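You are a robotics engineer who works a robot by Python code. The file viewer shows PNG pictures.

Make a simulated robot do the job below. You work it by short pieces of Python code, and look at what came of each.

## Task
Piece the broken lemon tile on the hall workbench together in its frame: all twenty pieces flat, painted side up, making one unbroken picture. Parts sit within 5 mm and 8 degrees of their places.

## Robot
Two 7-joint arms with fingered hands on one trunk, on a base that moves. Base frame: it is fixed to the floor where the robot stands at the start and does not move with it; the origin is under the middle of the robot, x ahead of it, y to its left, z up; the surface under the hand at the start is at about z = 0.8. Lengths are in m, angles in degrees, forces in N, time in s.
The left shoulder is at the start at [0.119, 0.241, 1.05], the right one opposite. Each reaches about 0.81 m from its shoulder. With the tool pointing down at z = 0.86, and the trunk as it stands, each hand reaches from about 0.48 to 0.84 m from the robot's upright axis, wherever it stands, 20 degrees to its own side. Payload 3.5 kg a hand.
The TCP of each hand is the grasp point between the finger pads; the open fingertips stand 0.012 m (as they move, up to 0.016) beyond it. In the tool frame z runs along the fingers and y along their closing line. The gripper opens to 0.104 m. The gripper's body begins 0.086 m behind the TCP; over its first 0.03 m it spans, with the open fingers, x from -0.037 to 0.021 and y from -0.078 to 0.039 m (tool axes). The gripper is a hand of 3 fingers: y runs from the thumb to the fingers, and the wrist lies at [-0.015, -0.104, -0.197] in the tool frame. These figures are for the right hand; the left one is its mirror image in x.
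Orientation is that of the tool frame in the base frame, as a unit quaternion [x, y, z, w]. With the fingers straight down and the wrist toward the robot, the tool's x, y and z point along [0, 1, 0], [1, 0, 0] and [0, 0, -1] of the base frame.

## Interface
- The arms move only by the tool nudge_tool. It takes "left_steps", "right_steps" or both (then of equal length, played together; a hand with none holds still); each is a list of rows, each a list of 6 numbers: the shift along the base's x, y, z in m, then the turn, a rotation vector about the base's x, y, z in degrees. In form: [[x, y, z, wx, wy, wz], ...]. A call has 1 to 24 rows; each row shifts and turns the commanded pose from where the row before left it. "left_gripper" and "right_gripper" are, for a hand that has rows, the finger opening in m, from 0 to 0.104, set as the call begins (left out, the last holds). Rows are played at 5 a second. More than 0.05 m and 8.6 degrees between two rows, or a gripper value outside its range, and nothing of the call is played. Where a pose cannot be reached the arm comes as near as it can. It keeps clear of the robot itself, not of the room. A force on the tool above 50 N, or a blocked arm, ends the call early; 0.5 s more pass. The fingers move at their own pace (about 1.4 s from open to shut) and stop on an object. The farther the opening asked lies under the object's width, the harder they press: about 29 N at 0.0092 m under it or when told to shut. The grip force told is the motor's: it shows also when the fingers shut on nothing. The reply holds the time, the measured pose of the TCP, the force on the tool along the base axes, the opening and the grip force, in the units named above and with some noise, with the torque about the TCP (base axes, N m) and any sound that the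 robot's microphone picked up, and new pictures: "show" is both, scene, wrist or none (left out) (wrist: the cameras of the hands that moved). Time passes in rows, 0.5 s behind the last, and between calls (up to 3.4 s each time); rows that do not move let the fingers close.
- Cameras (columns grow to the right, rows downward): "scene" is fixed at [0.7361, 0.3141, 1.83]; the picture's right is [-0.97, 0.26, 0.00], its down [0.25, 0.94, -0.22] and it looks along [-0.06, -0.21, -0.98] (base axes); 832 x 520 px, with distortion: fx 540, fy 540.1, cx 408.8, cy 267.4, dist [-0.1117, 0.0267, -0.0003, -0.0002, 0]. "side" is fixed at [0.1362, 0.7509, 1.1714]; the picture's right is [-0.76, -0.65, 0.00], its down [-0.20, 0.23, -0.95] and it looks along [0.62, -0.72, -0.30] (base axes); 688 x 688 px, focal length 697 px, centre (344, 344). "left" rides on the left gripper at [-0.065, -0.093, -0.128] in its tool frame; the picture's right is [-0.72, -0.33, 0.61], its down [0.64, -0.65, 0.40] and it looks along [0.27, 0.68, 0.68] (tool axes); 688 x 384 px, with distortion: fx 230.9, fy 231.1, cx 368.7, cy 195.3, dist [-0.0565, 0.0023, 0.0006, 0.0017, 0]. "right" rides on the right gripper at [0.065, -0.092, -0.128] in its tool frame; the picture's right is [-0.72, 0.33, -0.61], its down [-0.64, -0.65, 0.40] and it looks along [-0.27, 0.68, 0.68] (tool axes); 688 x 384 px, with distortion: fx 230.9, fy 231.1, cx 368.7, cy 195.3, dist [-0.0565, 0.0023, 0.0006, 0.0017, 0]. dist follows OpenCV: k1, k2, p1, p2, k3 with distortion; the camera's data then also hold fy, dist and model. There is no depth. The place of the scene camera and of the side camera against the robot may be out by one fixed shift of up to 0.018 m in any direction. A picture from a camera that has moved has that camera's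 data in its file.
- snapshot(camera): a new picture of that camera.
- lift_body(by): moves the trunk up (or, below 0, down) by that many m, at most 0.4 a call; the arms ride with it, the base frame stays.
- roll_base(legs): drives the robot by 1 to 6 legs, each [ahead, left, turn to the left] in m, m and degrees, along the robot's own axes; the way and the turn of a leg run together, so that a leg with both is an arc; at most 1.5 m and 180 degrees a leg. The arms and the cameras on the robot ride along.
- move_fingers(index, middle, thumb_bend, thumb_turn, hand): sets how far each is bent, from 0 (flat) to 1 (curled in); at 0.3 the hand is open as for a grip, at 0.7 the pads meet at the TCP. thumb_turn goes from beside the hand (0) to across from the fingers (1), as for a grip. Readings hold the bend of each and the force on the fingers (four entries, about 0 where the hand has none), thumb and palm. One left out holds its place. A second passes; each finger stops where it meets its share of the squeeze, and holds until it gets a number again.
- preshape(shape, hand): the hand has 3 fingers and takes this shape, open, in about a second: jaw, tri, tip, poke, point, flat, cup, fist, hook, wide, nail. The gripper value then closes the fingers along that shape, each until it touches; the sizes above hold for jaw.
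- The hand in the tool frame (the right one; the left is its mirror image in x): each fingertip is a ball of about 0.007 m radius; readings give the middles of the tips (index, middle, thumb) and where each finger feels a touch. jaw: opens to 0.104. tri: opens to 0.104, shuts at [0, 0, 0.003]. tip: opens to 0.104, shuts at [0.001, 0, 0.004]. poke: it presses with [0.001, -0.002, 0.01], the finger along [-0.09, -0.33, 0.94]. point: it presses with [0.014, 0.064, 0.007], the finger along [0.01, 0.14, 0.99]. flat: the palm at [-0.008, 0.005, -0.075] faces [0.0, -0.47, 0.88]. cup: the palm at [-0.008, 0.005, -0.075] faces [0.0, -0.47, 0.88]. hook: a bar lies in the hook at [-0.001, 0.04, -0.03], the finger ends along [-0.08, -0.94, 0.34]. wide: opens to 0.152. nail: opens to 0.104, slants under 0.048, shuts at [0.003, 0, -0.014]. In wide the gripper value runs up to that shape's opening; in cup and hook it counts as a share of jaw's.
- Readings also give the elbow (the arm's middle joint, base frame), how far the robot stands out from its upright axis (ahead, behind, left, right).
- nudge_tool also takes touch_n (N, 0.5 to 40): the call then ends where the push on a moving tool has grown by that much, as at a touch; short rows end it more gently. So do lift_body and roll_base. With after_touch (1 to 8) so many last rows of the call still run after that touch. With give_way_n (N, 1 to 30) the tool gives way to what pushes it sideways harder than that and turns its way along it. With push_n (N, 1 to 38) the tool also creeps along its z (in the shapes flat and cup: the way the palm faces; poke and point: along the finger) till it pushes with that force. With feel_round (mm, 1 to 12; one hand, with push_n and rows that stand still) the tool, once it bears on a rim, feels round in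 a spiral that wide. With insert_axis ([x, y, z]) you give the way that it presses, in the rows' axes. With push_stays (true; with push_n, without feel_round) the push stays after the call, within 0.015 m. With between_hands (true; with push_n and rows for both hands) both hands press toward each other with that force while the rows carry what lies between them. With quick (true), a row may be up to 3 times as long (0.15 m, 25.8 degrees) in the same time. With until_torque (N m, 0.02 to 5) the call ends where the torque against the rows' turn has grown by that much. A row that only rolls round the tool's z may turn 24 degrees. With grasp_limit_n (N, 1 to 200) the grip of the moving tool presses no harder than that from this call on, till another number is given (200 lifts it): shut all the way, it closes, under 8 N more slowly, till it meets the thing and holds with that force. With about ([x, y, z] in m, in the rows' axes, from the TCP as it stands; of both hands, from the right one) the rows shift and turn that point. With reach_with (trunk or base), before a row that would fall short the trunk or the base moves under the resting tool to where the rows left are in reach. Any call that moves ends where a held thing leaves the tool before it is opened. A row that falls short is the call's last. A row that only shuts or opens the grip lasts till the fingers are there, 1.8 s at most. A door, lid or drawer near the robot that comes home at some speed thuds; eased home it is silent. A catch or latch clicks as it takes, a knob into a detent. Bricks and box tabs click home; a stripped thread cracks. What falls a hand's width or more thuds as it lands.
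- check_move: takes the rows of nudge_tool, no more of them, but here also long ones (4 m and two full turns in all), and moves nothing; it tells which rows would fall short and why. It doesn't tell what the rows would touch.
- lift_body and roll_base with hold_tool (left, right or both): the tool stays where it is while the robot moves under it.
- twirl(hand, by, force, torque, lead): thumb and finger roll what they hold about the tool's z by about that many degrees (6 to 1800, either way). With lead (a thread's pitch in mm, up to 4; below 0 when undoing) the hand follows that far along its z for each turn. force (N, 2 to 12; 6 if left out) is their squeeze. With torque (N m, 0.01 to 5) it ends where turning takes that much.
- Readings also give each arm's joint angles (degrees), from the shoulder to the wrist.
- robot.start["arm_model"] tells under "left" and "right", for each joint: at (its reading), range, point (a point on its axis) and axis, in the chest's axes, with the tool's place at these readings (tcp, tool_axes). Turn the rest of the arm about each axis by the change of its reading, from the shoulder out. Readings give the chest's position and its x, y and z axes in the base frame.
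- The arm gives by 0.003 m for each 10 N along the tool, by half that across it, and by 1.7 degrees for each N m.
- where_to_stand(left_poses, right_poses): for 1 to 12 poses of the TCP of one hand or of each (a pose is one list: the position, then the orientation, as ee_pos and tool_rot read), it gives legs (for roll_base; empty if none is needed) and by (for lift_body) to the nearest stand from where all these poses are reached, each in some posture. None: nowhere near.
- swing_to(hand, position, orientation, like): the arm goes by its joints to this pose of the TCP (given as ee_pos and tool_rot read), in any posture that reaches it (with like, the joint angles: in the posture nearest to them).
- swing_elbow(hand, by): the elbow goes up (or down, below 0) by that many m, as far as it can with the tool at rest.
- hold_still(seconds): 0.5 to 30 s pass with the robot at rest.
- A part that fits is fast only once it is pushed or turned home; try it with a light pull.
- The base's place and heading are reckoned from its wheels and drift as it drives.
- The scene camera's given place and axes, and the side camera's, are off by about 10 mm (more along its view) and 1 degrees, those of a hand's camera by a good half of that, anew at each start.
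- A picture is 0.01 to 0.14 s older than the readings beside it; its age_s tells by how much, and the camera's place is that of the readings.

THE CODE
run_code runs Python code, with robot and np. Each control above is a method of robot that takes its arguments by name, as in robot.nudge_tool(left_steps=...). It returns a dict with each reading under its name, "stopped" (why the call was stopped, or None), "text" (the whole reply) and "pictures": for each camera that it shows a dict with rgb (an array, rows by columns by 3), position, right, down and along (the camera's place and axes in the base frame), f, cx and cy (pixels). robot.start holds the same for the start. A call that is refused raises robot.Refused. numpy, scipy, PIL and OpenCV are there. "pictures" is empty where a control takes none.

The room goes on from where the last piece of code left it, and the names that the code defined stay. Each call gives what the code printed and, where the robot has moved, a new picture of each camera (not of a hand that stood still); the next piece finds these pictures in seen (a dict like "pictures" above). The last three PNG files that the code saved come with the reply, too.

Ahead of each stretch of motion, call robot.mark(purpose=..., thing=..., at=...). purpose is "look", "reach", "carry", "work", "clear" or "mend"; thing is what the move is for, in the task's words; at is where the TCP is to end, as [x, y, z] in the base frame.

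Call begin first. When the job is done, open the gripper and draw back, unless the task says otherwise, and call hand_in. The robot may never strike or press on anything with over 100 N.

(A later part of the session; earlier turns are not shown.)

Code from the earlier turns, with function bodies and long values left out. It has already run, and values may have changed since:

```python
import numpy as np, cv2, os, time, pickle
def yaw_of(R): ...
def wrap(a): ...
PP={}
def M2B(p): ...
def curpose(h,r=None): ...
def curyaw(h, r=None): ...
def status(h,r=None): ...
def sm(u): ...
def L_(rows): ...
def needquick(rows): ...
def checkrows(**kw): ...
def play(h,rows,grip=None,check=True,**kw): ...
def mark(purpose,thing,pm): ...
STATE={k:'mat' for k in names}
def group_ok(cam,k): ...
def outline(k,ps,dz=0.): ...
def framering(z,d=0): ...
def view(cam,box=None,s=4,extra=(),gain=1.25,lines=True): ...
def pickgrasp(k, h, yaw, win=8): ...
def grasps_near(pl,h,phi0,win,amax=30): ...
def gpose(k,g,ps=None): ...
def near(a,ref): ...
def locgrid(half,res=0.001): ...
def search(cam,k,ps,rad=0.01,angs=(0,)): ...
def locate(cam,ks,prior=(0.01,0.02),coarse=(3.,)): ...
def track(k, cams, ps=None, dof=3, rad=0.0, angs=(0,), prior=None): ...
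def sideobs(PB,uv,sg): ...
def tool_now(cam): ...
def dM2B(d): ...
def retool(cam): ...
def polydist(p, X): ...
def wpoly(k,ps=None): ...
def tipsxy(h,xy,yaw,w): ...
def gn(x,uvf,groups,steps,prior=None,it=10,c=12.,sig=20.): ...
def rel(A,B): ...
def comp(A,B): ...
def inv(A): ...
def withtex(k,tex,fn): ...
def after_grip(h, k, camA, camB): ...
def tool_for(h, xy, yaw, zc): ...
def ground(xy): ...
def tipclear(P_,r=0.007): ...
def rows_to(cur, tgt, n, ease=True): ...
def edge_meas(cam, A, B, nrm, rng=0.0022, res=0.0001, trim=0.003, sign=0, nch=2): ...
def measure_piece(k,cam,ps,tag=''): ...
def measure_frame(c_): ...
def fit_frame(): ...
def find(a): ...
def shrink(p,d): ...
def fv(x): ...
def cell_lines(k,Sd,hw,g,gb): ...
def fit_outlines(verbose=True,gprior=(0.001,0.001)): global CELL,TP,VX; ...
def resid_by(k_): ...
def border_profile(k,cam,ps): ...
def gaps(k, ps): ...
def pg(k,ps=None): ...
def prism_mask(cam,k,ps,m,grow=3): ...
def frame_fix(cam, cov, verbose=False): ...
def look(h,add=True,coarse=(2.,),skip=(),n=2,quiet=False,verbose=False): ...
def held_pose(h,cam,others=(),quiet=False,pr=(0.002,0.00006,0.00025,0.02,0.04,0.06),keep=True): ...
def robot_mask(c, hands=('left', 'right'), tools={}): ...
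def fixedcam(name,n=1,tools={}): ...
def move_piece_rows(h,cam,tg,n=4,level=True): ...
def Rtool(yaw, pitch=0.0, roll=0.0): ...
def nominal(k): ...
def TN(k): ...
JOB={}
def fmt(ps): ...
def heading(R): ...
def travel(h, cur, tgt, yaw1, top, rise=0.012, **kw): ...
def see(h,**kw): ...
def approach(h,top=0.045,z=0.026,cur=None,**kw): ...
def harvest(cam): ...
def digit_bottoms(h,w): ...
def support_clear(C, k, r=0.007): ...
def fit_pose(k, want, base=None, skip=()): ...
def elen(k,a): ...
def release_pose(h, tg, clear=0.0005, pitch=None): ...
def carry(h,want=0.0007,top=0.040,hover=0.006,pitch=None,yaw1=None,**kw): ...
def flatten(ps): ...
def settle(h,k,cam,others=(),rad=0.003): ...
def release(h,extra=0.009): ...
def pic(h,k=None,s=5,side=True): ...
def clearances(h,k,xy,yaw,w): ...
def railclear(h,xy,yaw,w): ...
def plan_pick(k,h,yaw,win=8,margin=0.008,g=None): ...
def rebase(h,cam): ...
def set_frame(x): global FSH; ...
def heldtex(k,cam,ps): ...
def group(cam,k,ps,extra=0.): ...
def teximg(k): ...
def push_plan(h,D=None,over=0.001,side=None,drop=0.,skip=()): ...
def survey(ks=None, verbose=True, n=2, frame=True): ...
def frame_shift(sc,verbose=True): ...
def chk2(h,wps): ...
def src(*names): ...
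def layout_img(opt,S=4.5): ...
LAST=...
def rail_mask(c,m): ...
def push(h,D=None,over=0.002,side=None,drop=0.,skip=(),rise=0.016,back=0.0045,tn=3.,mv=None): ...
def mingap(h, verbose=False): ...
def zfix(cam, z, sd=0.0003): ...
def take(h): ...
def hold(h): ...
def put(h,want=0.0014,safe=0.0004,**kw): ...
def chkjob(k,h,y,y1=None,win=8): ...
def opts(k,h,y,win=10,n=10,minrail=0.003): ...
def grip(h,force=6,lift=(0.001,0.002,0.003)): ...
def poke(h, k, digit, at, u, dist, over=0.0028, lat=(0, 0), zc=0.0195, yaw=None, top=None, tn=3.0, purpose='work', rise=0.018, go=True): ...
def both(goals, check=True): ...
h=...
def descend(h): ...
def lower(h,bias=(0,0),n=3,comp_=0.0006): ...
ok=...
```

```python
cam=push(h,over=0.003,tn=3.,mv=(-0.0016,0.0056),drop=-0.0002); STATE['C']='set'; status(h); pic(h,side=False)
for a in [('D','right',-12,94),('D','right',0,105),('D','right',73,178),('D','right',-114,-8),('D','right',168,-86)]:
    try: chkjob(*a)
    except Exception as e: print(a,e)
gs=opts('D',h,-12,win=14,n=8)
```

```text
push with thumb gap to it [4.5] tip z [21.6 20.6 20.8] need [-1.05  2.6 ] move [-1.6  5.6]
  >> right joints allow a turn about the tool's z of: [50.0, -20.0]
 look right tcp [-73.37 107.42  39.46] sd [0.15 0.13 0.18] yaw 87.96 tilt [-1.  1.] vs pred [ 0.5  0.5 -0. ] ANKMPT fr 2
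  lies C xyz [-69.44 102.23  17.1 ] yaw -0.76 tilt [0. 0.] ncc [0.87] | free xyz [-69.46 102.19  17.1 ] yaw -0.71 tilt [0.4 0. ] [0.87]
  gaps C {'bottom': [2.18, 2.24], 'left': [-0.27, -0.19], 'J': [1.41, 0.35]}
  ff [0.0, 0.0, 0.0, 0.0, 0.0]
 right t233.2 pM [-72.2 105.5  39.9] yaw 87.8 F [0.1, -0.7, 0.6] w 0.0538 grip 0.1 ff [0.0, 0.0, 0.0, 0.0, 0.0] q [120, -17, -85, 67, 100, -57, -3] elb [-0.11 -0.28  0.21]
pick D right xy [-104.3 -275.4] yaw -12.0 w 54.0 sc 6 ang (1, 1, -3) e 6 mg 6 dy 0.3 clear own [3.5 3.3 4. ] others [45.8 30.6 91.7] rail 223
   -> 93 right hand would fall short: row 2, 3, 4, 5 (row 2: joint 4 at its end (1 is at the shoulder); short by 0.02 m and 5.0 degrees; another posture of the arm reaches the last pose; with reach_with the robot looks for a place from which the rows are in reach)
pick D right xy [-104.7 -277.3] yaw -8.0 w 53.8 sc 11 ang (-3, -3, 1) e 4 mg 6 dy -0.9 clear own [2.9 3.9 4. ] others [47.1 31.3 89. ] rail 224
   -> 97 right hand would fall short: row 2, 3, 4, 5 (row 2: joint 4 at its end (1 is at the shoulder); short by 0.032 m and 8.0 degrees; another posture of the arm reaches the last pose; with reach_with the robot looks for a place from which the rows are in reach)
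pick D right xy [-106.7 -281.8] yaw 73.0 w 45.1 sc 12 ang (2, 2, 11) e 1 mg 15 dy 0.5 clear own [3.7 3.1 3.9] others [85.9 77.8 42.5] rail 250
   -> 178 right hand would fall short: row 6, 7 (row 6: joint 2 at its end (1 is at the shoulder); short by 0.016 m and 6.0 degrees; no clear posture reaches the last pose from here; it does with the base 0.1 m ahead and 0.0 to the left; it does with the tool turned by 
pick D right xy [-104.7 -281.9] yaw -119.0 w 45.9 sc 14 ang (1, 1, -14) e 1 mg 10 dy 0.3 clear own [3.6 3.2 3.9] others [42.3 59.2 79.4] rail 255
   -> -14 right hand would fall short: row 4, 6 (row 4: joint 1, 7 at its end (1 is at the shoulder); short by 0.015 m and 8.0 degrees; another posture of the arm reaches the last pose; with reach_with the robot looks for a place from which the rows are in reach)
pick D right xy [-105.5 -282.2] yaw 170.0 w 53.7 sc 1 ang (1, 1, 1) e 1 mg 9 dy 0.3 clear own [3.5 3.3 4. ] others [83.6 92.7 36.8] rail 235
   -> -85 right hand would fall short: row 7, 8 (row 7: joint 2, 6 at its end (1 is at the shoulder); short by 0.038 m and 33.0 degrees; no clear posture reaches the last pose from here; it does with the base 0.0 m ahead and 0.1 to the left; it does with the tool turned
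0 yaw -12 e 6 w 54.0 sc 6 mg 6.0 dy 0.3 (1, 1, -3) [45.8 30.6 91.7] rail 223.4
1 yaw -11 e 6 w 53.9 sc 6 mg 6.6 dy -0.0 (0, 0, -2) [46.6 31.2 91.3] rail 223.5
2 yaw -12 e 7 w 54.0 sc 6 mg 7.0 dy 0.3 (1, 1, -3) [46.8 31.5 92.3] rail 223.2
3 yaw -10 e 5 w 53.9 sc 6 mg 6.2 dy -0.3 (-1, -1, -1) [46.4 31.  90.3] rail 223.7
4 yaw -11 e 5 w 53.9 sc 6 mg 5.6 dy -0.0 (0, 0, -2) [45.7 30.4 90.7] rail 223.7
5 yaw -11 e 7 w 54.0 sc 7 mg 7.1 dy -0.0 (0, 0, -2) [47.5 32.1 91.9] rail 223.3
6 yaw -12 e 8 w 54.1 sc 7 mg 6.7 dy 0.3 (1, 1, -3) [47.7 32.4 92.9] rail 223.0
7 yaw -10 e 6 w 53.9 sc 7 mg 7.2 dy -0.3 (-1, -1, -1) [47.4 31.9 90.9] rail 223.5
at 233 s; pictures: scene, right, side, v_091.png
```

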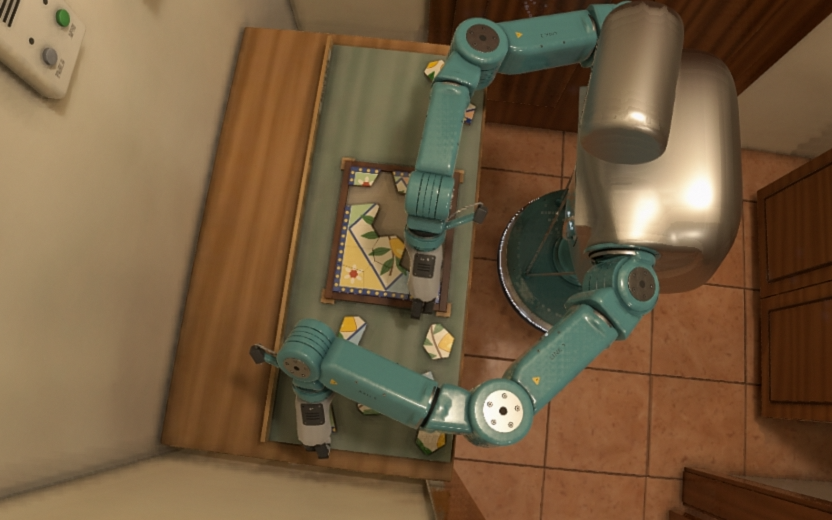

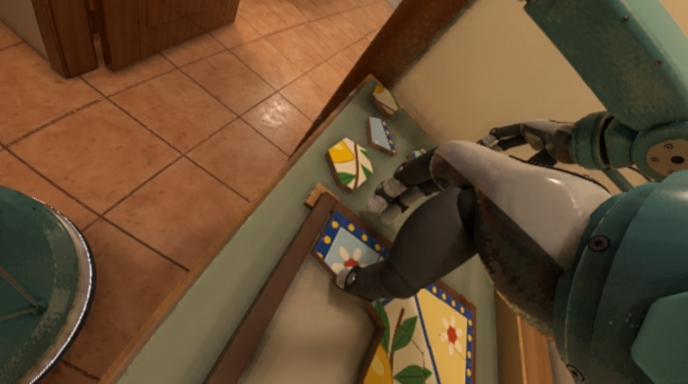

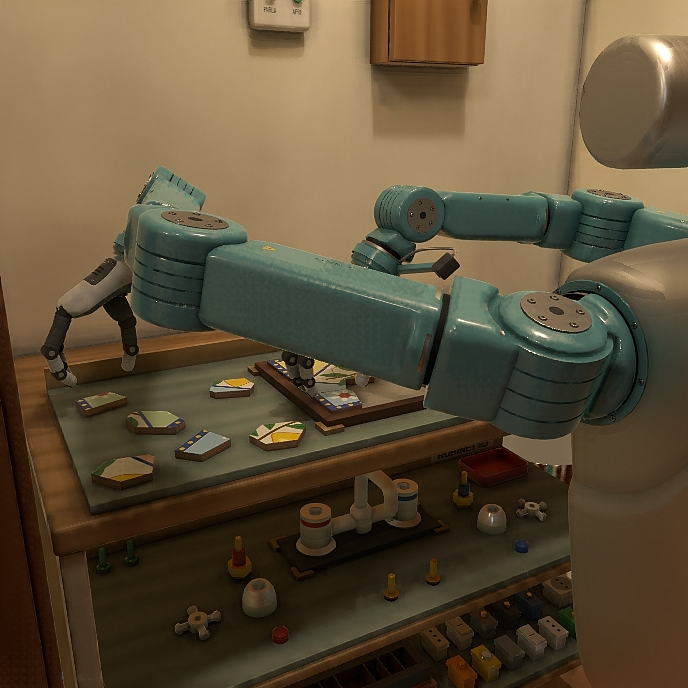

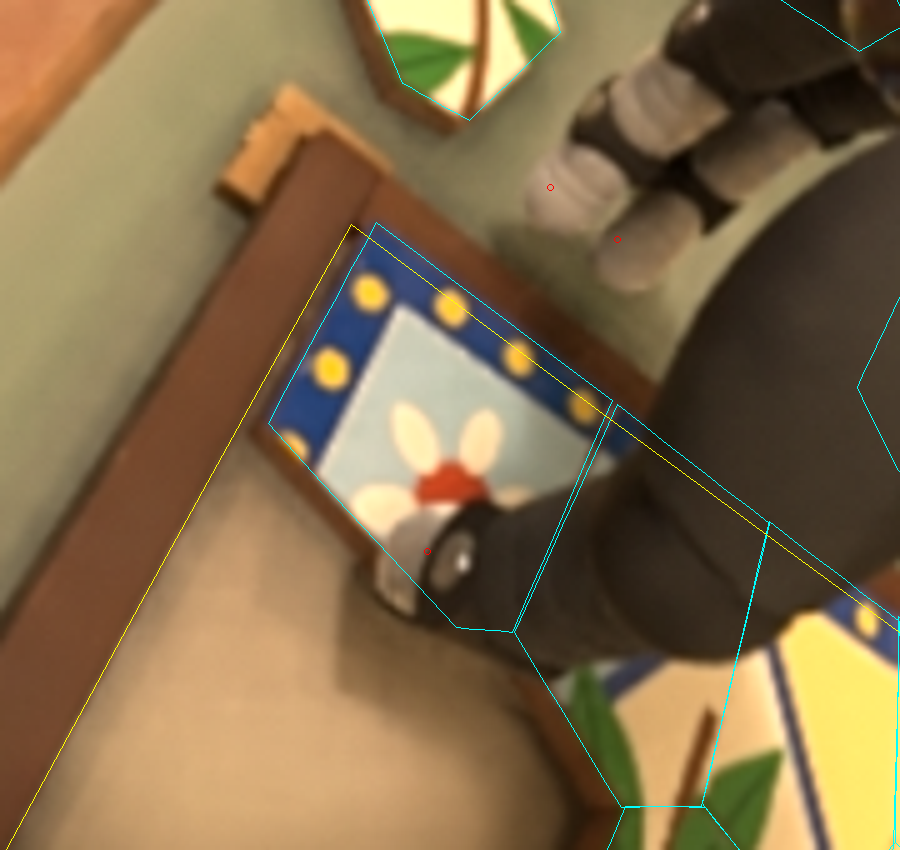

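```python
J=plan_pick('D','right',-12)
mark('reach',TN('D'),np.r_[J['xy'],0.011])
r=robot.lift_body(by=0.085); LAST={**LAST,**r}; print(r['stopped']); status('left'); status('right')
see('left',coarse=(4.,2.)); see('right',coarse=(4.,2.))
for a in [('S','left',99),('Q','left',-27),('Q','left',31),('P','left',-151),('P','left',-62),('L','left',-14),('L','left',58),('T','left',-8),('T','left',120),('N','left',-16),('N','left',44),('B','right',-72),('B','right',-21),('D','right',-12,94)]:
    try: chkjob(*a)
    except Exception as e: print(a,e)
```

```text
pick D right xy [-104.3 -275.4] yaw -12.0 w 54.0 sc 6 ang (1, 1, -3) e 6 mg 6 dy 0.3 clear own [3.5 3.3 4. ] others [45.8 30.6 91.7] rail 223
None
 left t234.8 pM [ 86.7 357.6 134.5] yaw 99.1 F [0.3, 0.2, -0.4] w 0.0603 grip 0.1 ff [0.0, 0.0, 0.1, 0.0, 0.0] q [106, 42, -70, 54, 40, -115, 95] elb [-0.18  0.27  0.26]
 right t234.8 pM [-71.4 106.1 124.8] yaw 87.9 F [0.0, -0.2, -1.3] w 0.0538 grip 0.0 ff [0.1, 0.1, 0.0, 0.1, 0.0] q [98, -23, -61, 56, 75, -75, -13] elb [-0.16 -0.25  0.23]
 look left tcp [ 88.63 358.72 133.64] sd [0.29 0.27 0.43] yaw 98.94 tilt [-0.2 -0.3] vs pred [0.2 0.2 0.2] SQP fr 0
 look right tcp [-72.69 107.15 124.28] sd [0.16 0.16 0.22] yaw 87.97 tilt [-1.2  1. ] vs pred [ 2.1  0.2 -0.1] CANKMPT fr 4
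pick S left xy [ 89.  360.1] yaw 99.0 w 51.6 sc 21 ang (-2, -2, -20) e -1 mg 11 dy 0.6 clear own [3.7 3.1 3.7] others [81.7 68.6 59.7] rail 76
   -> 2 left hand would fall short: row 5, 6 (row 5: the arm would meet the other arm; short by 0.225 m and 51.0 degrees; another posture of the arm reaches the last pose; with reach_with the robot looks for a place from which the rows are in reach)
pick Q left xy [ -2.4 316.2] yaw -27.0 w 45.6 sc 4 ang (-2, -2, 2) e 2 mg 7 dy 0.5 clear own [3.7 3.1 4. ] others [54.7 40.3 50. ] rail 123
   -> 24 left hand would fall short: row 6, 7 (row 6: the arm would meet the other arm; short by 0.246 m and 31.0 degrees; the last pose is in reach with the trunk moved by 0.05 m; with reach_with the robot looks for a place from which the rows are in reach)
pick Q left xy [ -4.3 312.4] yaw 31.0 w 69.2 sc 21 ang (-25, 19, -8) e -2 mg 4 dy 0.5 clear own [3.3 2.9 4. ] others [26.7 30.3 12.1] rail 120
   -> 82 left hand would fall short: row 5, 6 (row 5: the arm would meet the other arm; short by 0.321 m and 40.0 degrees; the last pose is in reach with the trunk moved by 0.1 m; with reach_with the robot looks for a place from which the rows are in reach)
pick P left xy [-92.4 283.6] yaw -151.0 w 36.7 sc 12 ang (-2, -2, -12) e -1 mg 13 dy 0.6 clear own [3.7 3.1 3.9] others [38.8 22.3 18.3] rail 232
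   -> -12 every row is in reach
pick P left xy [-93.1 284.2] yaw -62.0 w 50.9 sc 17 ang (-2, -2, -17) e -1 mg 11 dy 0.5 clear own [3.7 3.1 3.8] others [16.3 32.9 14.6] rail 227
   -> 77 left hand would fall short: row 7, 8 (row 7: the arm would meet the other arm; short by 0.05 m and 30.0 degrees; the last pose is in reach with the trunk moved by -0.15 m; with reach_with the robot looks for a place from which the rows are in reach)
pick L left xy [ 56.7 195.1] yaw -11.0 w 41.7 sc 6 ang (-2, -2, 6) e -1 mg 10 dy 0.5 clear own [3.6 3.1 4. ] others [26.4 42.7 53.1] rail 67
   -> -8 left hand would fall short: row 6, 7 (row 6: the arm would meet the other arm; short by 0.133 m and 3.0 degrees; the last pose is in reach with the trunk moved by -0.05 m; with reach_with the robot looks for a place from which the rows are in reach)
pick L left xy [ 55.9 195.2] yaw 60.0 w 53.9 sc 11 ang (1, 1, 7) e 0 mg 6 dy -0.3 clear own [3.3 3.5 4. ] others [71.1 72.2 11.2] rail 84
   -> 63 left hand would fall short: row 3, 4, 5, 6 (row 3: the arm would meet the other arm; short by 0.035 m and 0.0 degrees; the last pose is in reach with the trunk moved by 0.1 m; with reach_with the robot looks for a place from which the rows are in reach)
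pick T left xy [-112.2  368.6] yaw -8.0 w 48.5 sc 15 ang (-2, -2, -15) e -1 mg 7 dy 0.5 clear own [3.7 3.1 3.8] others [38.5 55.1 70.3] rail 233
   -> -86 left hand would fall short: row 6, 7 (row 6: the arm would meet the other arm; short by 0.16 m and 29.0 degrees; the last pose is in reach with the trunk moved by 0.1 m; with reach_with the robot looks for a place from which the rows are in reach)
pick T left xy [-111.   364.7] yaw 122.0 w 56.3 sc 24 ang (6, 6, 7) e 3 mg 4 dy -1.6 clear own [2.6 4.2 4. ] others [83.4 81.4  7.8] rail 257
   -> 44 left hand would fall short: row 5, 6 (row 5: the arm would meet the other arm; short by 0.34 m and 62.0 degrees; the last pose is in reach with the trunk moved by 0.1 m; with reach_with the robot looks for a place from which the rows are in reach)
pick N left xy [-107.6  196.7] yaw -12.0 w 49.4 sc 2 ang (-2, -2, -1) e -2 mg 6 dy 0.5 clear own [3.7 3.1 4. ] others [33.9 50.6 51.4] rail 227
   -> -14 left hand would fall short: row 6, 7 (row 6: the arm would meet the other arm; short by 0.136 m and 1.0 degrees; the last pose is in reach with the trunk moved by 0.1 m; with reach_with the robot looks for a place from which the rows are in reach)
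pick N left xy [-106.8  199.6] yaw 42.0 w 53.2 sc 10 ang (-2, -2, -9) e 1 mg 6 dy 0.5 clear own [3.6 3.2 3.9] others [30.9 14.6 19.8] rail 235
   -> 40 left hand would fall short: row 5, 6 (row 5: the arm would meet the other arm; short by 0.156 m and 1.0 degrees; the last pose is in reach with the trunk moved by 0.05 m; with reach_with the robot looks for a place from which the rows are in reach)
pick B right xy [ -48.8 -360.9] yaw -72.0 w 57.9 sc 5 ang (1, 1, 1) e 3 mg 5 dy 0.4 clear own [3.6 3.2 4. ] others [100.7  96.1  21.7] rail 199
   -> 51 every row is in reach
pick B right xy [ -50. -361.] yaw -21.0 w 54.5 sc 12 ang (0, 0, -7) e 2 mg 4 dy 0.0 clear own [3.4 3.4 4. ] others [91.8 99.6 28. ] rail 170
   -> 102 every row is in reach
pick D right xy [-104.3 -275.4] yaw -12.0 w 54.0 sc 6 ang (1, 1, -3) e 6 mg 6 dy 0.3 clear own [3.5 3.3 4. ] others [45.8 30.6 91.7] rail 223
   -> 93 every row is in reach
at 235 s; pictures: scene, right, left, side
```

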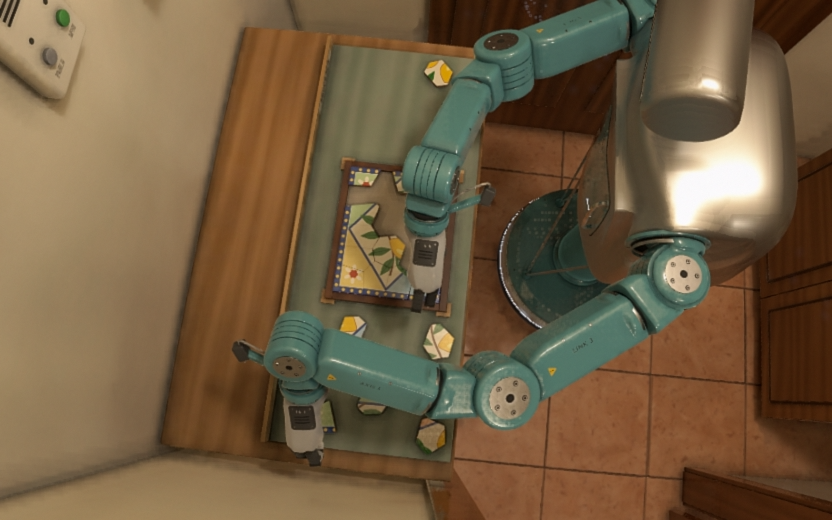

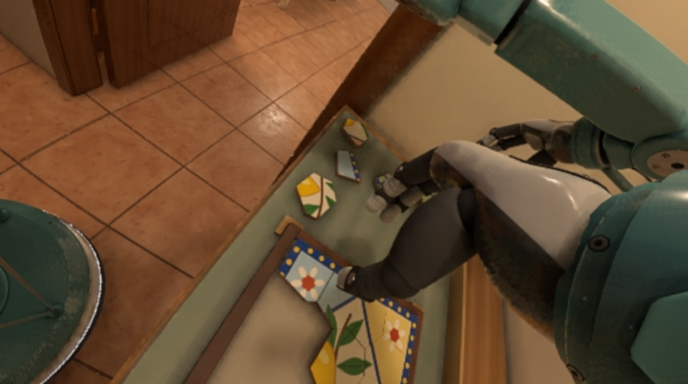

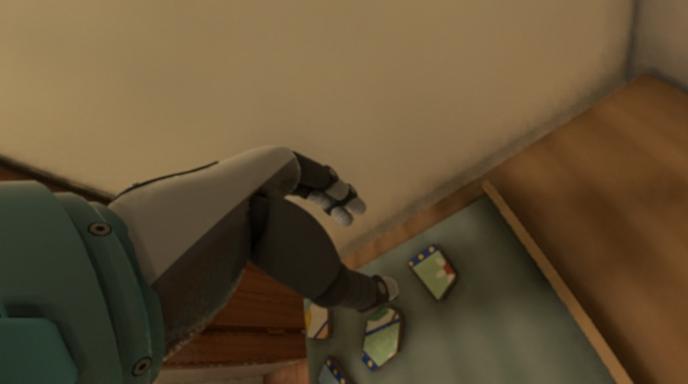

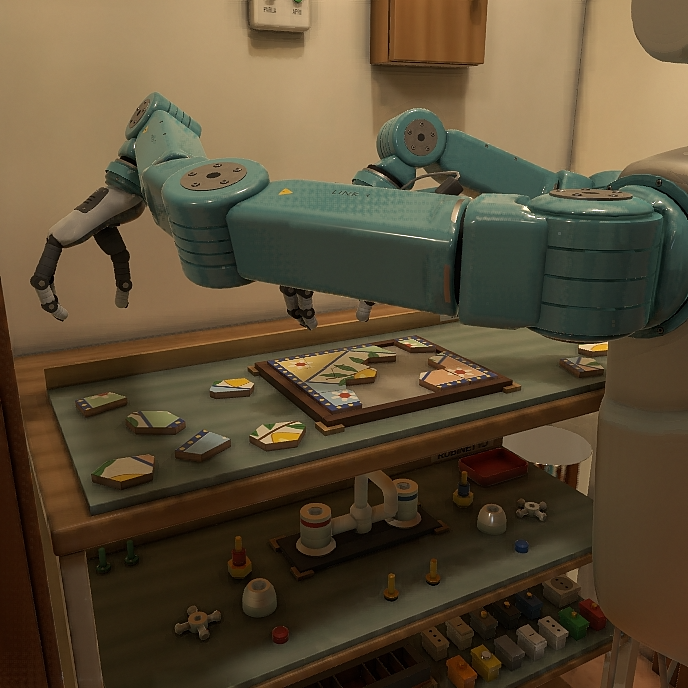

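```python
h='right'; J=plan_pick('D',h,-12); cam=approach(h); status(h); sc=survey(frame=False)
for k in 'CE': pg(k)
pg('D',fit_pose('D',{'E':0.0026,'*':0.0013})); pic(h,side=False)
```

```text
pick D right xy [-104.3 -275.4] yaw -12.0 w 54.0 sc 6 ang (1, 1, -3) e 6 mg 6 dy 0.3 clear own [3.5 3.3 4. ] others [45.8 30.6 91.7] rail 223
  >> right joints allow a turn about the tool's z of: [60.0, -270.0]
 look right tcp [-103.81 -275.26   27.41] sd [0.14 0.11 0.2 ] yaw -12.09 tilt [-0. -0.] vs pred [ 1.2  1.  -0. ] DOERH fr 0
  piece off by [0.05 0.   0.  ] [0.86] hand off by [0.5 0.1]
 right t238.2 pM [-104.8 -277.8   27.9] yaw -12.1 F [0.1, -0.2, -0.1] w 0.0603 grip 0.2 ff [0.1, 0.0, 0.1, 0.1, 0.1] q [101, 35, -91, 140, 51, -106, 112] elb [-0.16 -0.55  0.23]
 survey A(0.00 0.01 0.00|0.98) C(-0.18 -0.07 0.26|0.95) E(-0.00 0.02 0.01|0.96) F(-0.00 0.01 -0.01|0.97) G(-0.00 0.00 -0.00|0.98) H(-0.02 0.00 0.06|0.95) I(-0.00 0.01 -0.00|0.95) J(-0.01 0.00 -0.02|0.96) K(-0.00 0.01 0.01|0.96) M(0.00 0.00 0.00|0.98) O(0.01 0.01 0.03|0.97) R(-0.02 0.01 -0.07|0.97)
  gaps C {'bottom': [2.08, 1.95], 'left': [-0.08, -0.25], 'J': [1.7, 0.4]}
  gaps E {'O': [2.51, 0.82], 'bottom': [1.15, -0.33]}
  gaps D {'E': [2.2, 3.0], 'bottom': [1.59, 1.01]}
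at 238 s; pictures: scene, right, side, v_092.png
```

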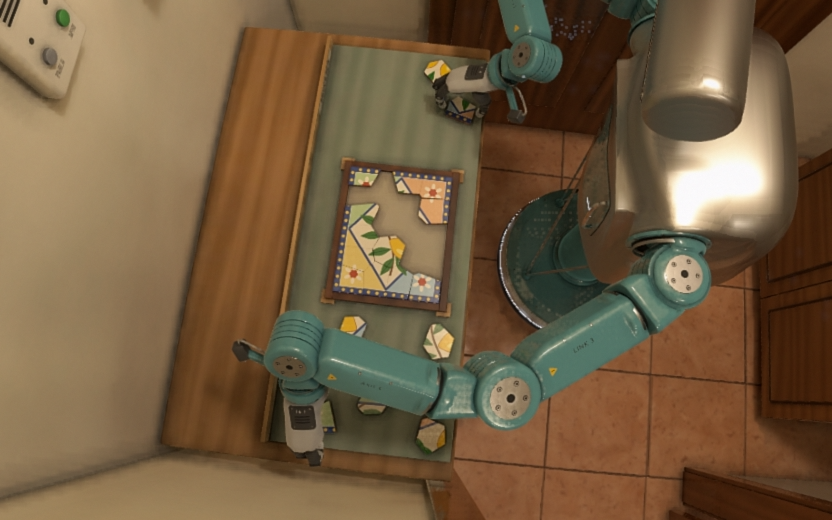

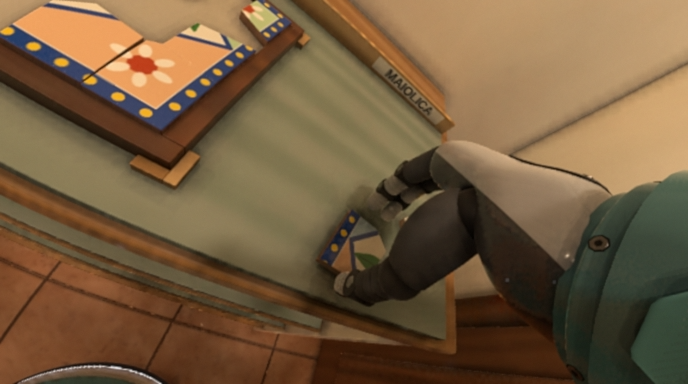

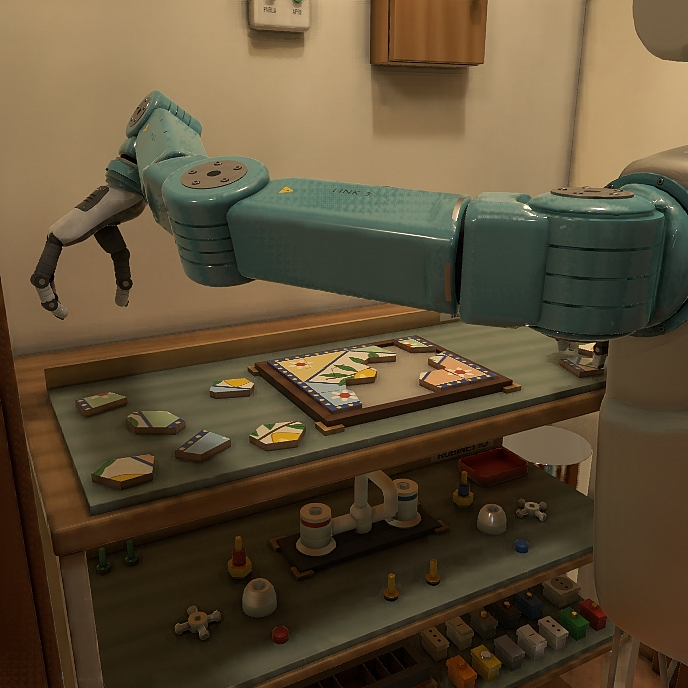

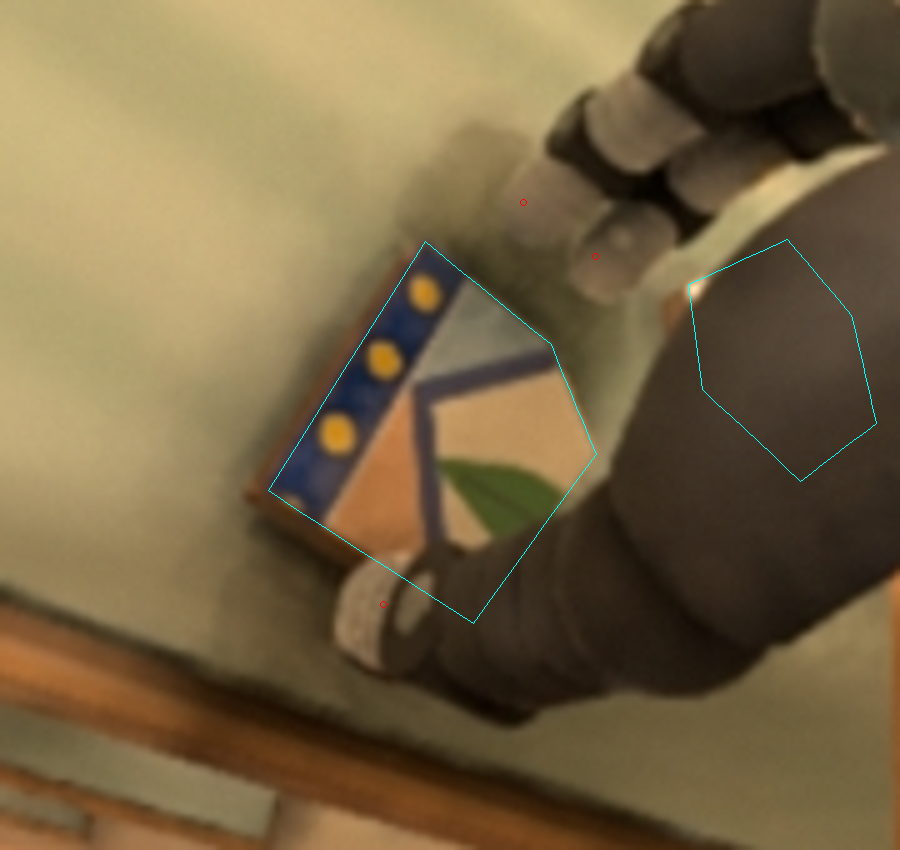

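```python
ok=take(h)
if ok: ok=put(h,want={'E':0.0024,'*':0.0013},yaw1=93,hover=0.0075,safe=0.0004)
pic(h,side=True); status(h)
if ok: push_plan(h,over=0.003)
```

```text
>> right joints allow a turn about the tool's z of: [60.0, -270.0] / a touch in row 9; it went on from row 11
 look right tcp [-103.56 -275.07   10.07] sd [0.16 0.11 0.2 ] yaw -11.93 tilt [-0.1 -0.1] vs pred [ 1.   0.9 -0.5] DORH fr 0
  down: off [0.7 0.3] ff [0.0, 0.4, 0.1, 0.1, 0.0] touch [None, [-0.0062, 0.0381, 0.0123], None]
  >> right joints allow a turn about the tool's z of: [60.0, -270.0]
  grip w 49.9 ff [3.8, 2.1, 0.1, 0.1, 5.7] touch [[0.0056, 0.0256, 0.0044], [-0.0112, 0.0265, 0.0032], [0.0001, -0.0288, 0.002]]
 look right tcp [-103.72 -275.37   16.15] sd [0.31 0.22 0.46] yaw -11.83 tilt [-0.1 -0. ] vs pred [ 0.7  1.7 -0.3] ORH fr 0
 held D xyz [-105.83 -281.21   15.19] yaw -105.83 tilt [0.1 1.3] slip [ 0.19 -0.15 -0.1 ] [-0.17 -1.32  0.39] ncc [0.99]
  piece in tool [-6.2 -0.9  1. ]
  hold ok tilt 1.3
  gaps D {'E': [2.0, 2.8], 'bottom': [1.59, 1.01]}
  release at xyz [-77.19   1.93  25.85] yaw 0.31 tilt [-0.3  4.3] pitch -4.4 digit clearance [4.7 4.4 0.5] end yaw 93
  >> right joints allow a turn about the tool's z of: [110.0, -50.0]
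  w 49.6 ff [4.1, 1.9, 0.0, 0.0, 6.1] touch [[0.0058, 0.0257, 0.0051], [-0.0099, 0.0261, 0.0032], [0.001, -0.0283, 0.0031]]
 look right tcp [-85.98   1.87  33.97] sd [0.27 0.17 0.24] yaw 94.29 tilt [-0.5 -4.2] vs pred [ 1.4 -0.5  0.1] GIKN fr 0
 held D xyz [-80.21   1.34  32.85] yaw 0.12 tilt [-0.6  3.7] slip [ 0.43 -0.01  0.13] [-0.21  0.11  0.17] ncc [0.98]
  gaps D {'E': [1.47, 2.41], 'bottom': [-1.49, -1.89]}
  >> right joints allow a turn about the tool's z of: [110.0, -50.0]
 look right tcp [-82.93   3.25  27.04] sd [0.27 0.16 0.23] yaw 94.37 tilt [-0.9 -4.8] vs pred [-0.4  0.2 -0.1] GIKN fr 0
  lower cmd [ 2.43  0.75 -7.09] got [ 3.05  1.38 -6.93] err [0.04 0.45 0.16] F [0.6, 0.4, -0.9] ff [4.1, 1.9, 0.0, 0.0, 6.2]
 held D xyz [-77.18   2.71  25.88] yaw 0.12 tilt [-0.2  4.3] slip [ 0.43 -0.01  0.14] [-0.15  0.09  0.23] ncc [0.98]
  gaps D {'E': [2.36, 3.29], 'bottom': [1.52, 1.11]}
  open edges {'E': np.float64(2.36), 'bottom': np.float64(1.11)}
  >> right joints allow a turn about the tool's z of: [110.0, -50.0]
 look right tcp [-82.91   3.1   27.22] sd [0.27 0.16 0.23] yaw 94.35 tilt [-0.9 -4.8] vs pred [-0.4  0.2 -0.1] GIKN fr 0
  lies D xyz [-77.48   1.03  17.1 ] yaw 0.47 tilt [0. 0.] ncc [0.87] | free xyz [-77.52   0.96  17.08] yaw 0.51 tilt [0.8 0.2] [0.87]
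  gaps D {'E': [1.19, 1.88], 'bottom': [1.38, 0.64]}
  drift [-0.32 -1.31  0.  ] ff [0.1, 0.0, 0.1, 0.1, 0.0]
 right t249.0 pM [-82.    1.7  28.7] yaw 94.3 F [0.7, -0.2, 0.5] w 0.0587 grip 0.2 ff [0.1, 0.0, 0.1, 0.1, 0.0] q [101, -1, -87, 80, 94, -60, -14] elb [-0.12 -0.36  0.23]
  push with fingers gap to it [5.8 6.1] tip z [20.2 20.  27.1] need [-1.   -1.71] move [-1.5 -4.7]
at 249 s; pictures: scene, right, side, v_093.png
```

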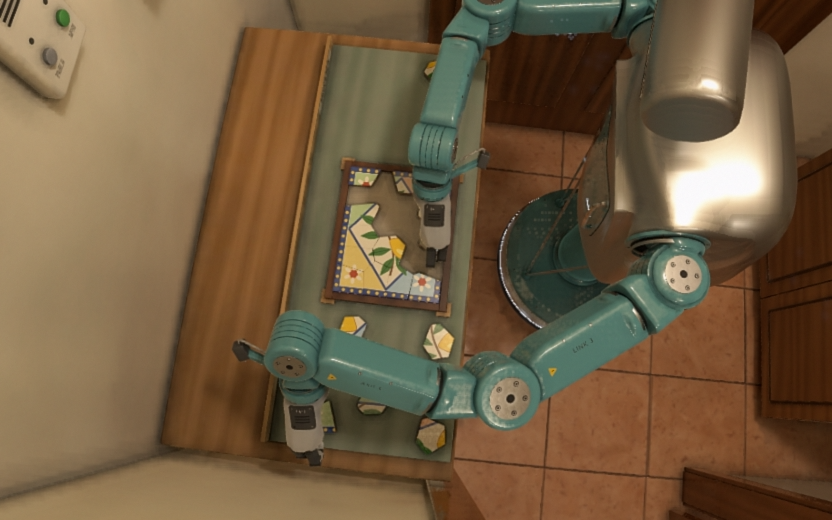

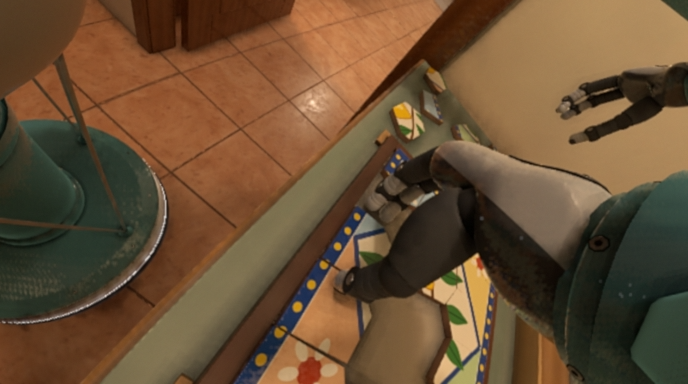

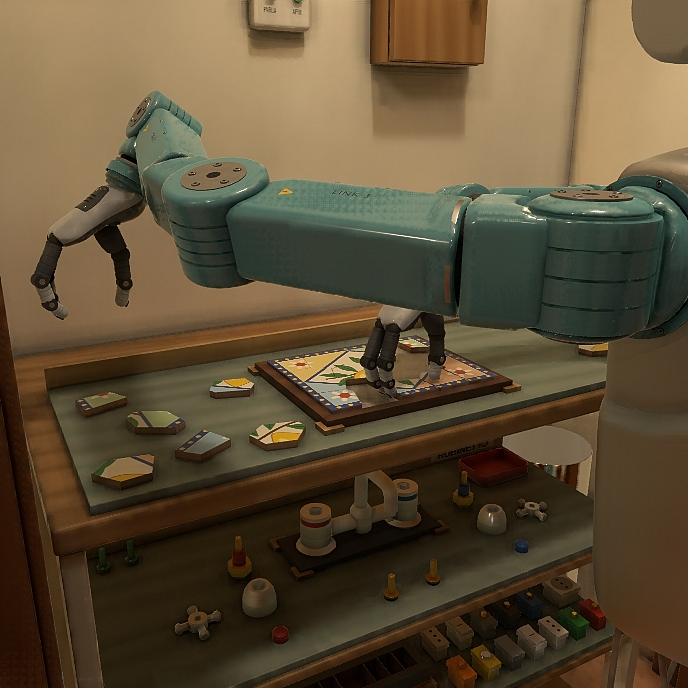

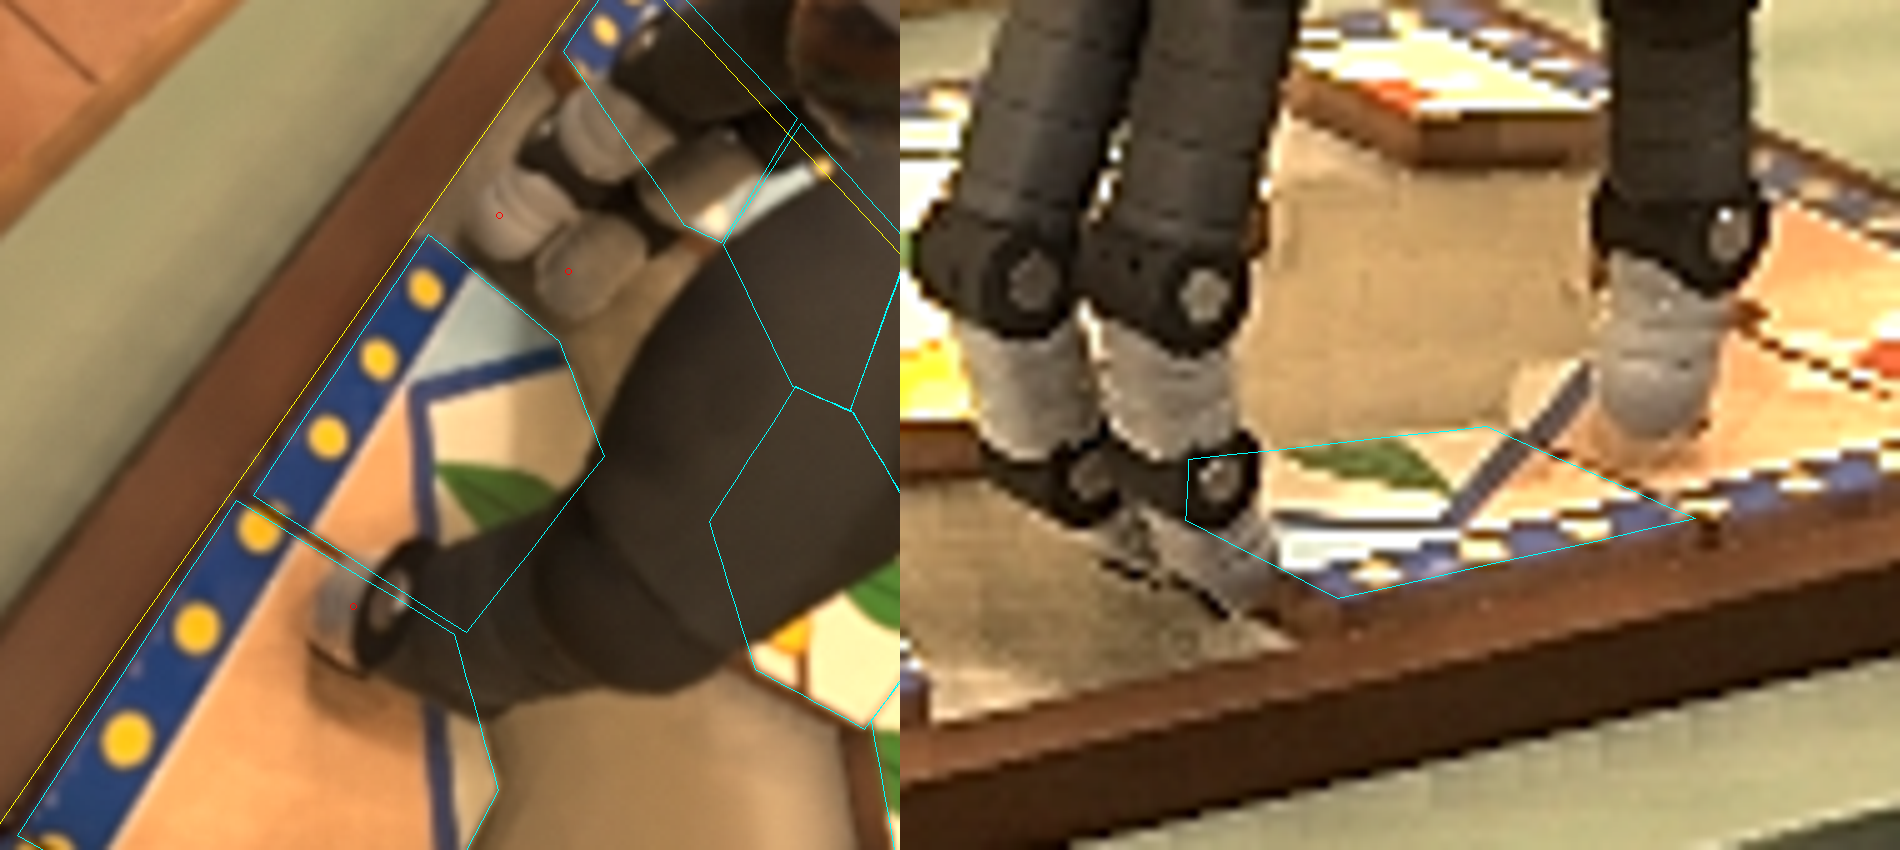

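```python
cam=push(h,over=0.003,tn=3.,mv=(-0.0026,-0.0066),drop=-0.0003); STATE['D']='set'; status(h); pic(h,side=True)
# where would the right elbow be over B?
JB=plan_pick('B','right',-72); JS=plan_pick('S','left',99)
```

```text
push with fingers gap to it [6.  6.3] tip z [20.2 20.  27.1] need [-1.   -1.71] move [-1.5 -4.7]
  >> right joints allow a turn about the tool's z of: [110.0, -50.0]
 look right tcp [-85.41  -4.16  43.15] sd [0.18 0.14 0.26] yaw 94.32 tilt [-0.9 -4.8] vs pred [-0.2  1.3 -0.1] OGIN fr 2
  lies D xyz [-77.75  -2.1   17.1 ] yaw 0.70 tilt [0. 0.] ncc [0.88] | free xyz [-77.79  -2.15  17.05] yaw 0.72 tilt [0.8 0.3] [0.88]
  gaps D {'E': [-1.82, -1.29], 'bottom': [1.23, 0.27]}
  ff [0.1, 0.1, 0.0, 0.1, 0.0]
 right t251.9 pM [-85.2  -5.1  43.6] yaw 94.3 F [-0.4, -1.1, 0.4] w 0.0604 grip 0.1 ff [0.1, 0.1, 0.0, 0.1, 0.0] q [103, 0, -87, 83, 95, -61, -13] elb [-0.12 -0.36  0.24]
pick B right xy [ -48.8 -360.9] yaw -72.0 w 57.9 sc 5 ang (1, 1, 1) e 3 mg 5 dy 0.4 clear own [3.6 3.2 4. ] others [248.7 251.2 167.4] rail 199
pick S left xy [ 89.  360.1] yaw 99.0 w 51.6 sc 21 ang (-2, -2, -20) e -1 mg 11 dy 0.6 clear own [3.7 3.1 3.7] others [81.7 68.6 59.7] rail 76
at 252 s; pictures: scene, right, side, v_094.png
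```

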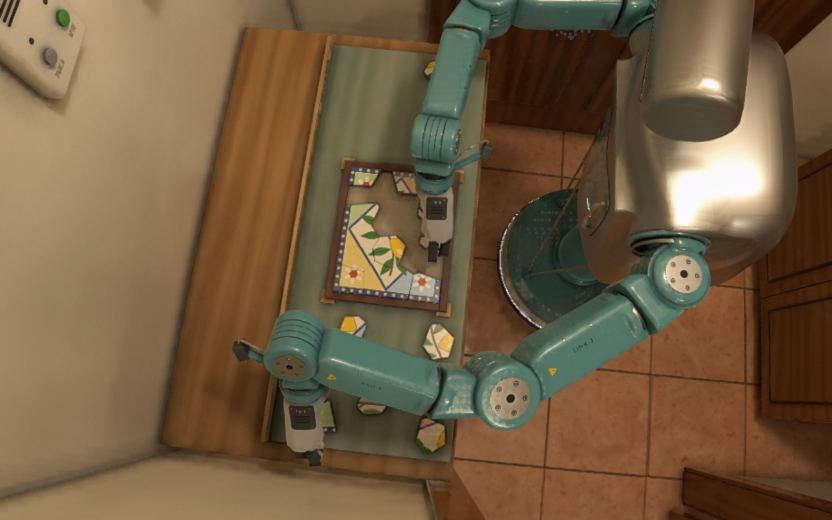

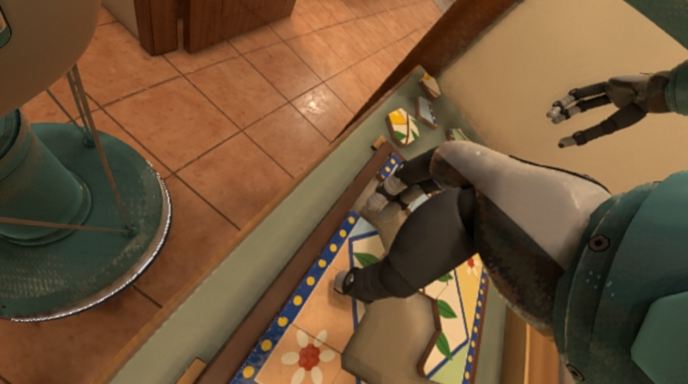

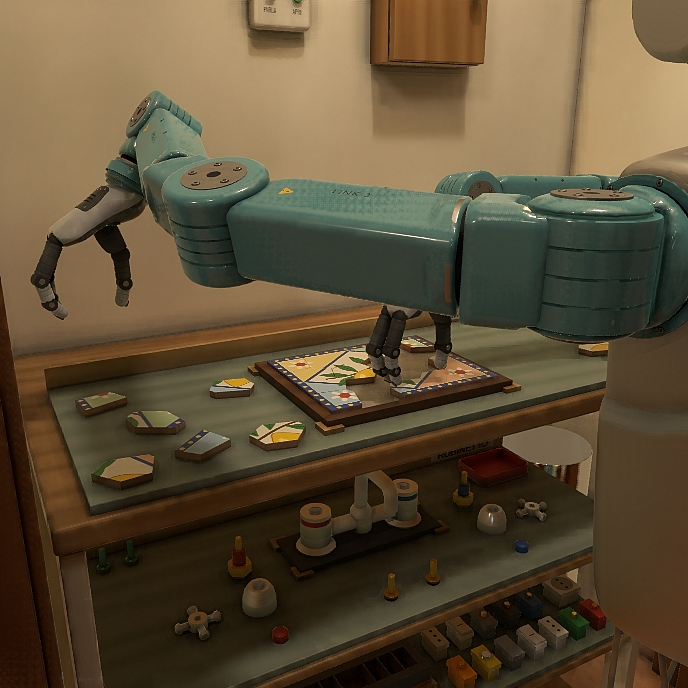

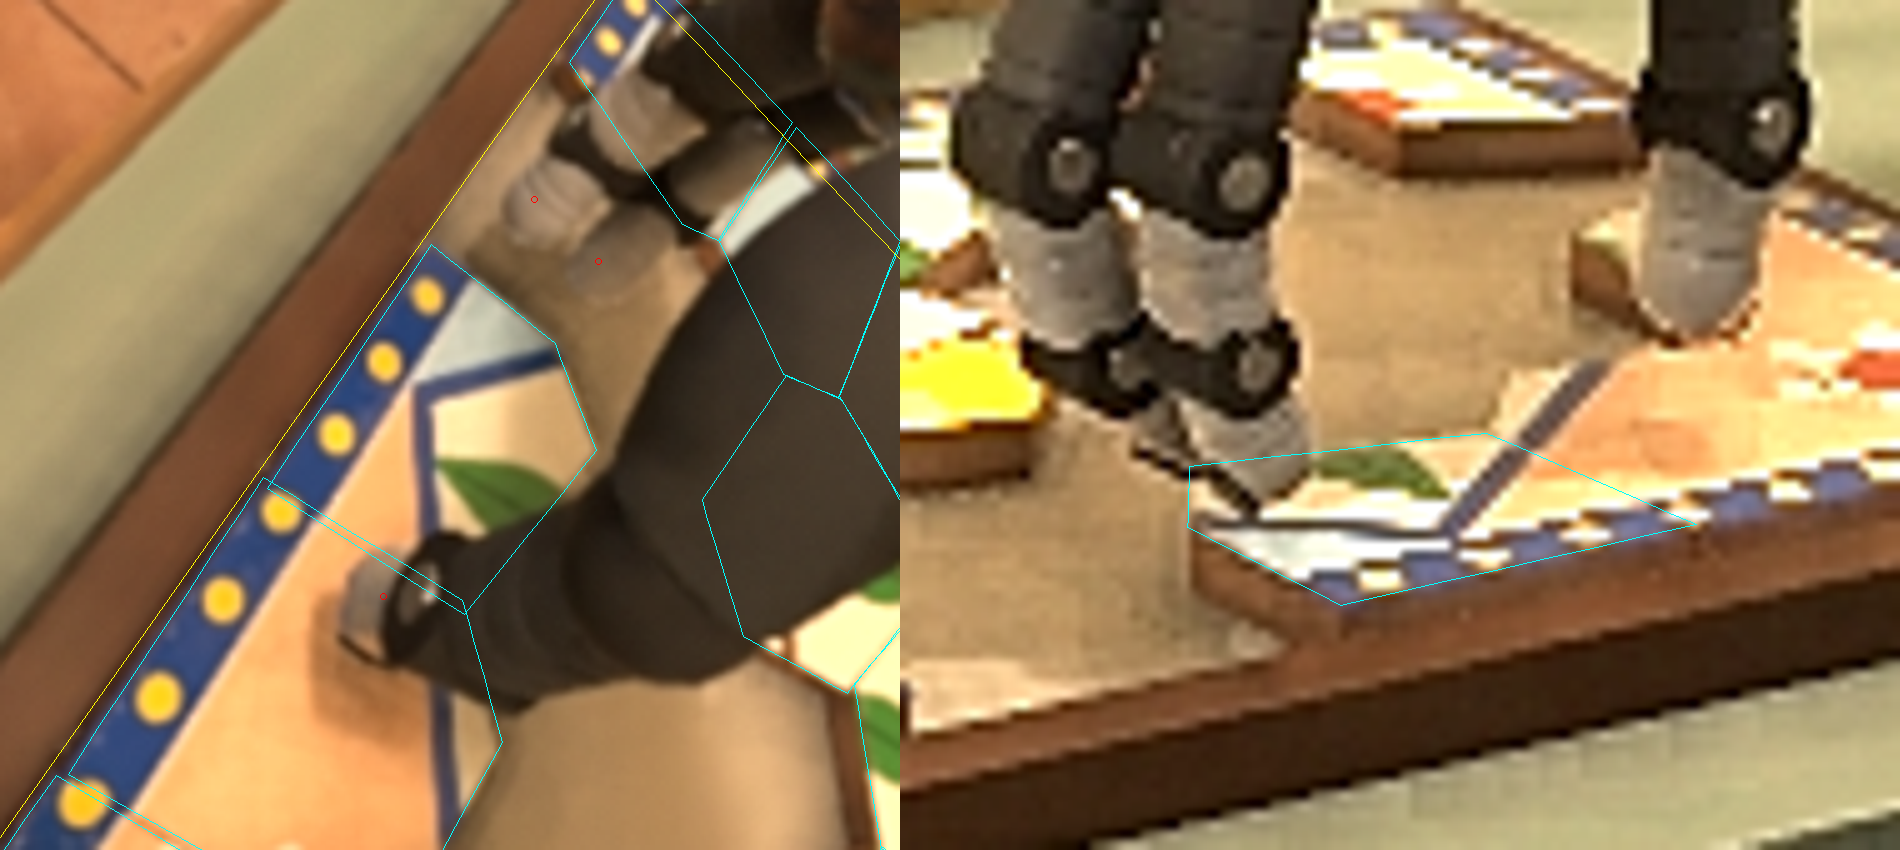

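```python
def wp_rows(h,wps):
    p,R=curpose(h); y=curyaw(h); rows=[]
    for (pm,ym) in wps:
        pb=M2B(pm); n=max(1,int(np.ceil(abs(ym-y)/100)))
        for i in range(n): rows.append(list((pb-p)/n)+[0,0,(ym-y)/n])
        p,y=pb,ym
    return rows
import io, contextlib
def chk_parked(k,y,park,y1=None):
    with contextlib.redirect_stdout(io.StringIO()): old=JOB.get('left'); J=plan_pick(k,'left',y); JOB['left']=old
    d=np.degrees(wrap(yaw_of(nominal(k)[0])-yaw_of(PP[k][0]))); y1=J['yaw']+d if y1 is None else near(J['yaw']+d,y1); xy1,_=gpose(k,J['g'],nominal(k))
    R_=wp_rows('right',[park]); Lr=[[0]*6]*len(R_)+wp_rows('left',[(np.r_[J['xy'],0.045],J['yaw']),(np.r_[J['xy'],0.01],J['yaw']),(np.r_[J['xy'],0.04],J['yaw']),(np.r_[xy1,0.04],y1),(np.r_[xy1,0.02],y1)])
    R_=R_+[[0]*6]*(len(Lr)-len(R_)); t=robot.check_move(left_steps=L_(Lr),right_steps=L_(R_))['text'].split('\n')[0]
    print('  ',k,y,'->%.0f'%y1,t[:170])
for py in (-72,-21):
    JB=plan_pick('B','right',py); park=(np.r_[JB['xy'],0.05],JB['yaw'])
    for a in [('S',99),('Q',-27),('Q',31),('P',-151),('L',-14),('L',58),('T',-8),('T',120),('N',-16),('N',44)]: chk_parked(*a,park)
```

```text
pick B right xy [ -48.8 -360.9] yaw -72.0 w 57.9 sc 5 ang (1, 1, 1) e 3 mg 5 dy 0.4 clear own [3.6 3.2 4. ] others [248.7 251.2 167.4] rail 199
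   S 99 ->2 every row is in reach
   Q -27 ->24 every row is in reach
   Q 31 ->82 every row is in reach
   P -151 ->-12 every row is in reach
   L -14 ->-8 every row is in reach
   L 58 ->63 every row is in reach
   T -8 ->-86 every row is in reach
   T 120 ->44 every row is in reach
   N -16 ->-14 every row is in reach
   N 44 ->40 every row is in reach
pick B right xy [ -50. -361.] yaw -21.0 w 54.5 sc 12 ang (0, 0, -7) e 2 mg 4 dy 0.0 clear own [3.4 3.4 4. ] others [220.9 236.7 190.3] rail 170
   S 99 ->2 every row is in reach
   Q -27 ->24 every row is in reach
   Q 31 ->82 every row is in reach
   P -151 ->-12 every row is in reach
   L -14 ->-8 every row is in reach
   L 58 ->63 every row is in reach
   T -8 ->-86 every row is in reach
   T 120 ->44 every row is in reach
   N -16 ->-14 every row is in reach
   N 44 ->40 every row is in reach
at 252 s; pictures: scene, side
```

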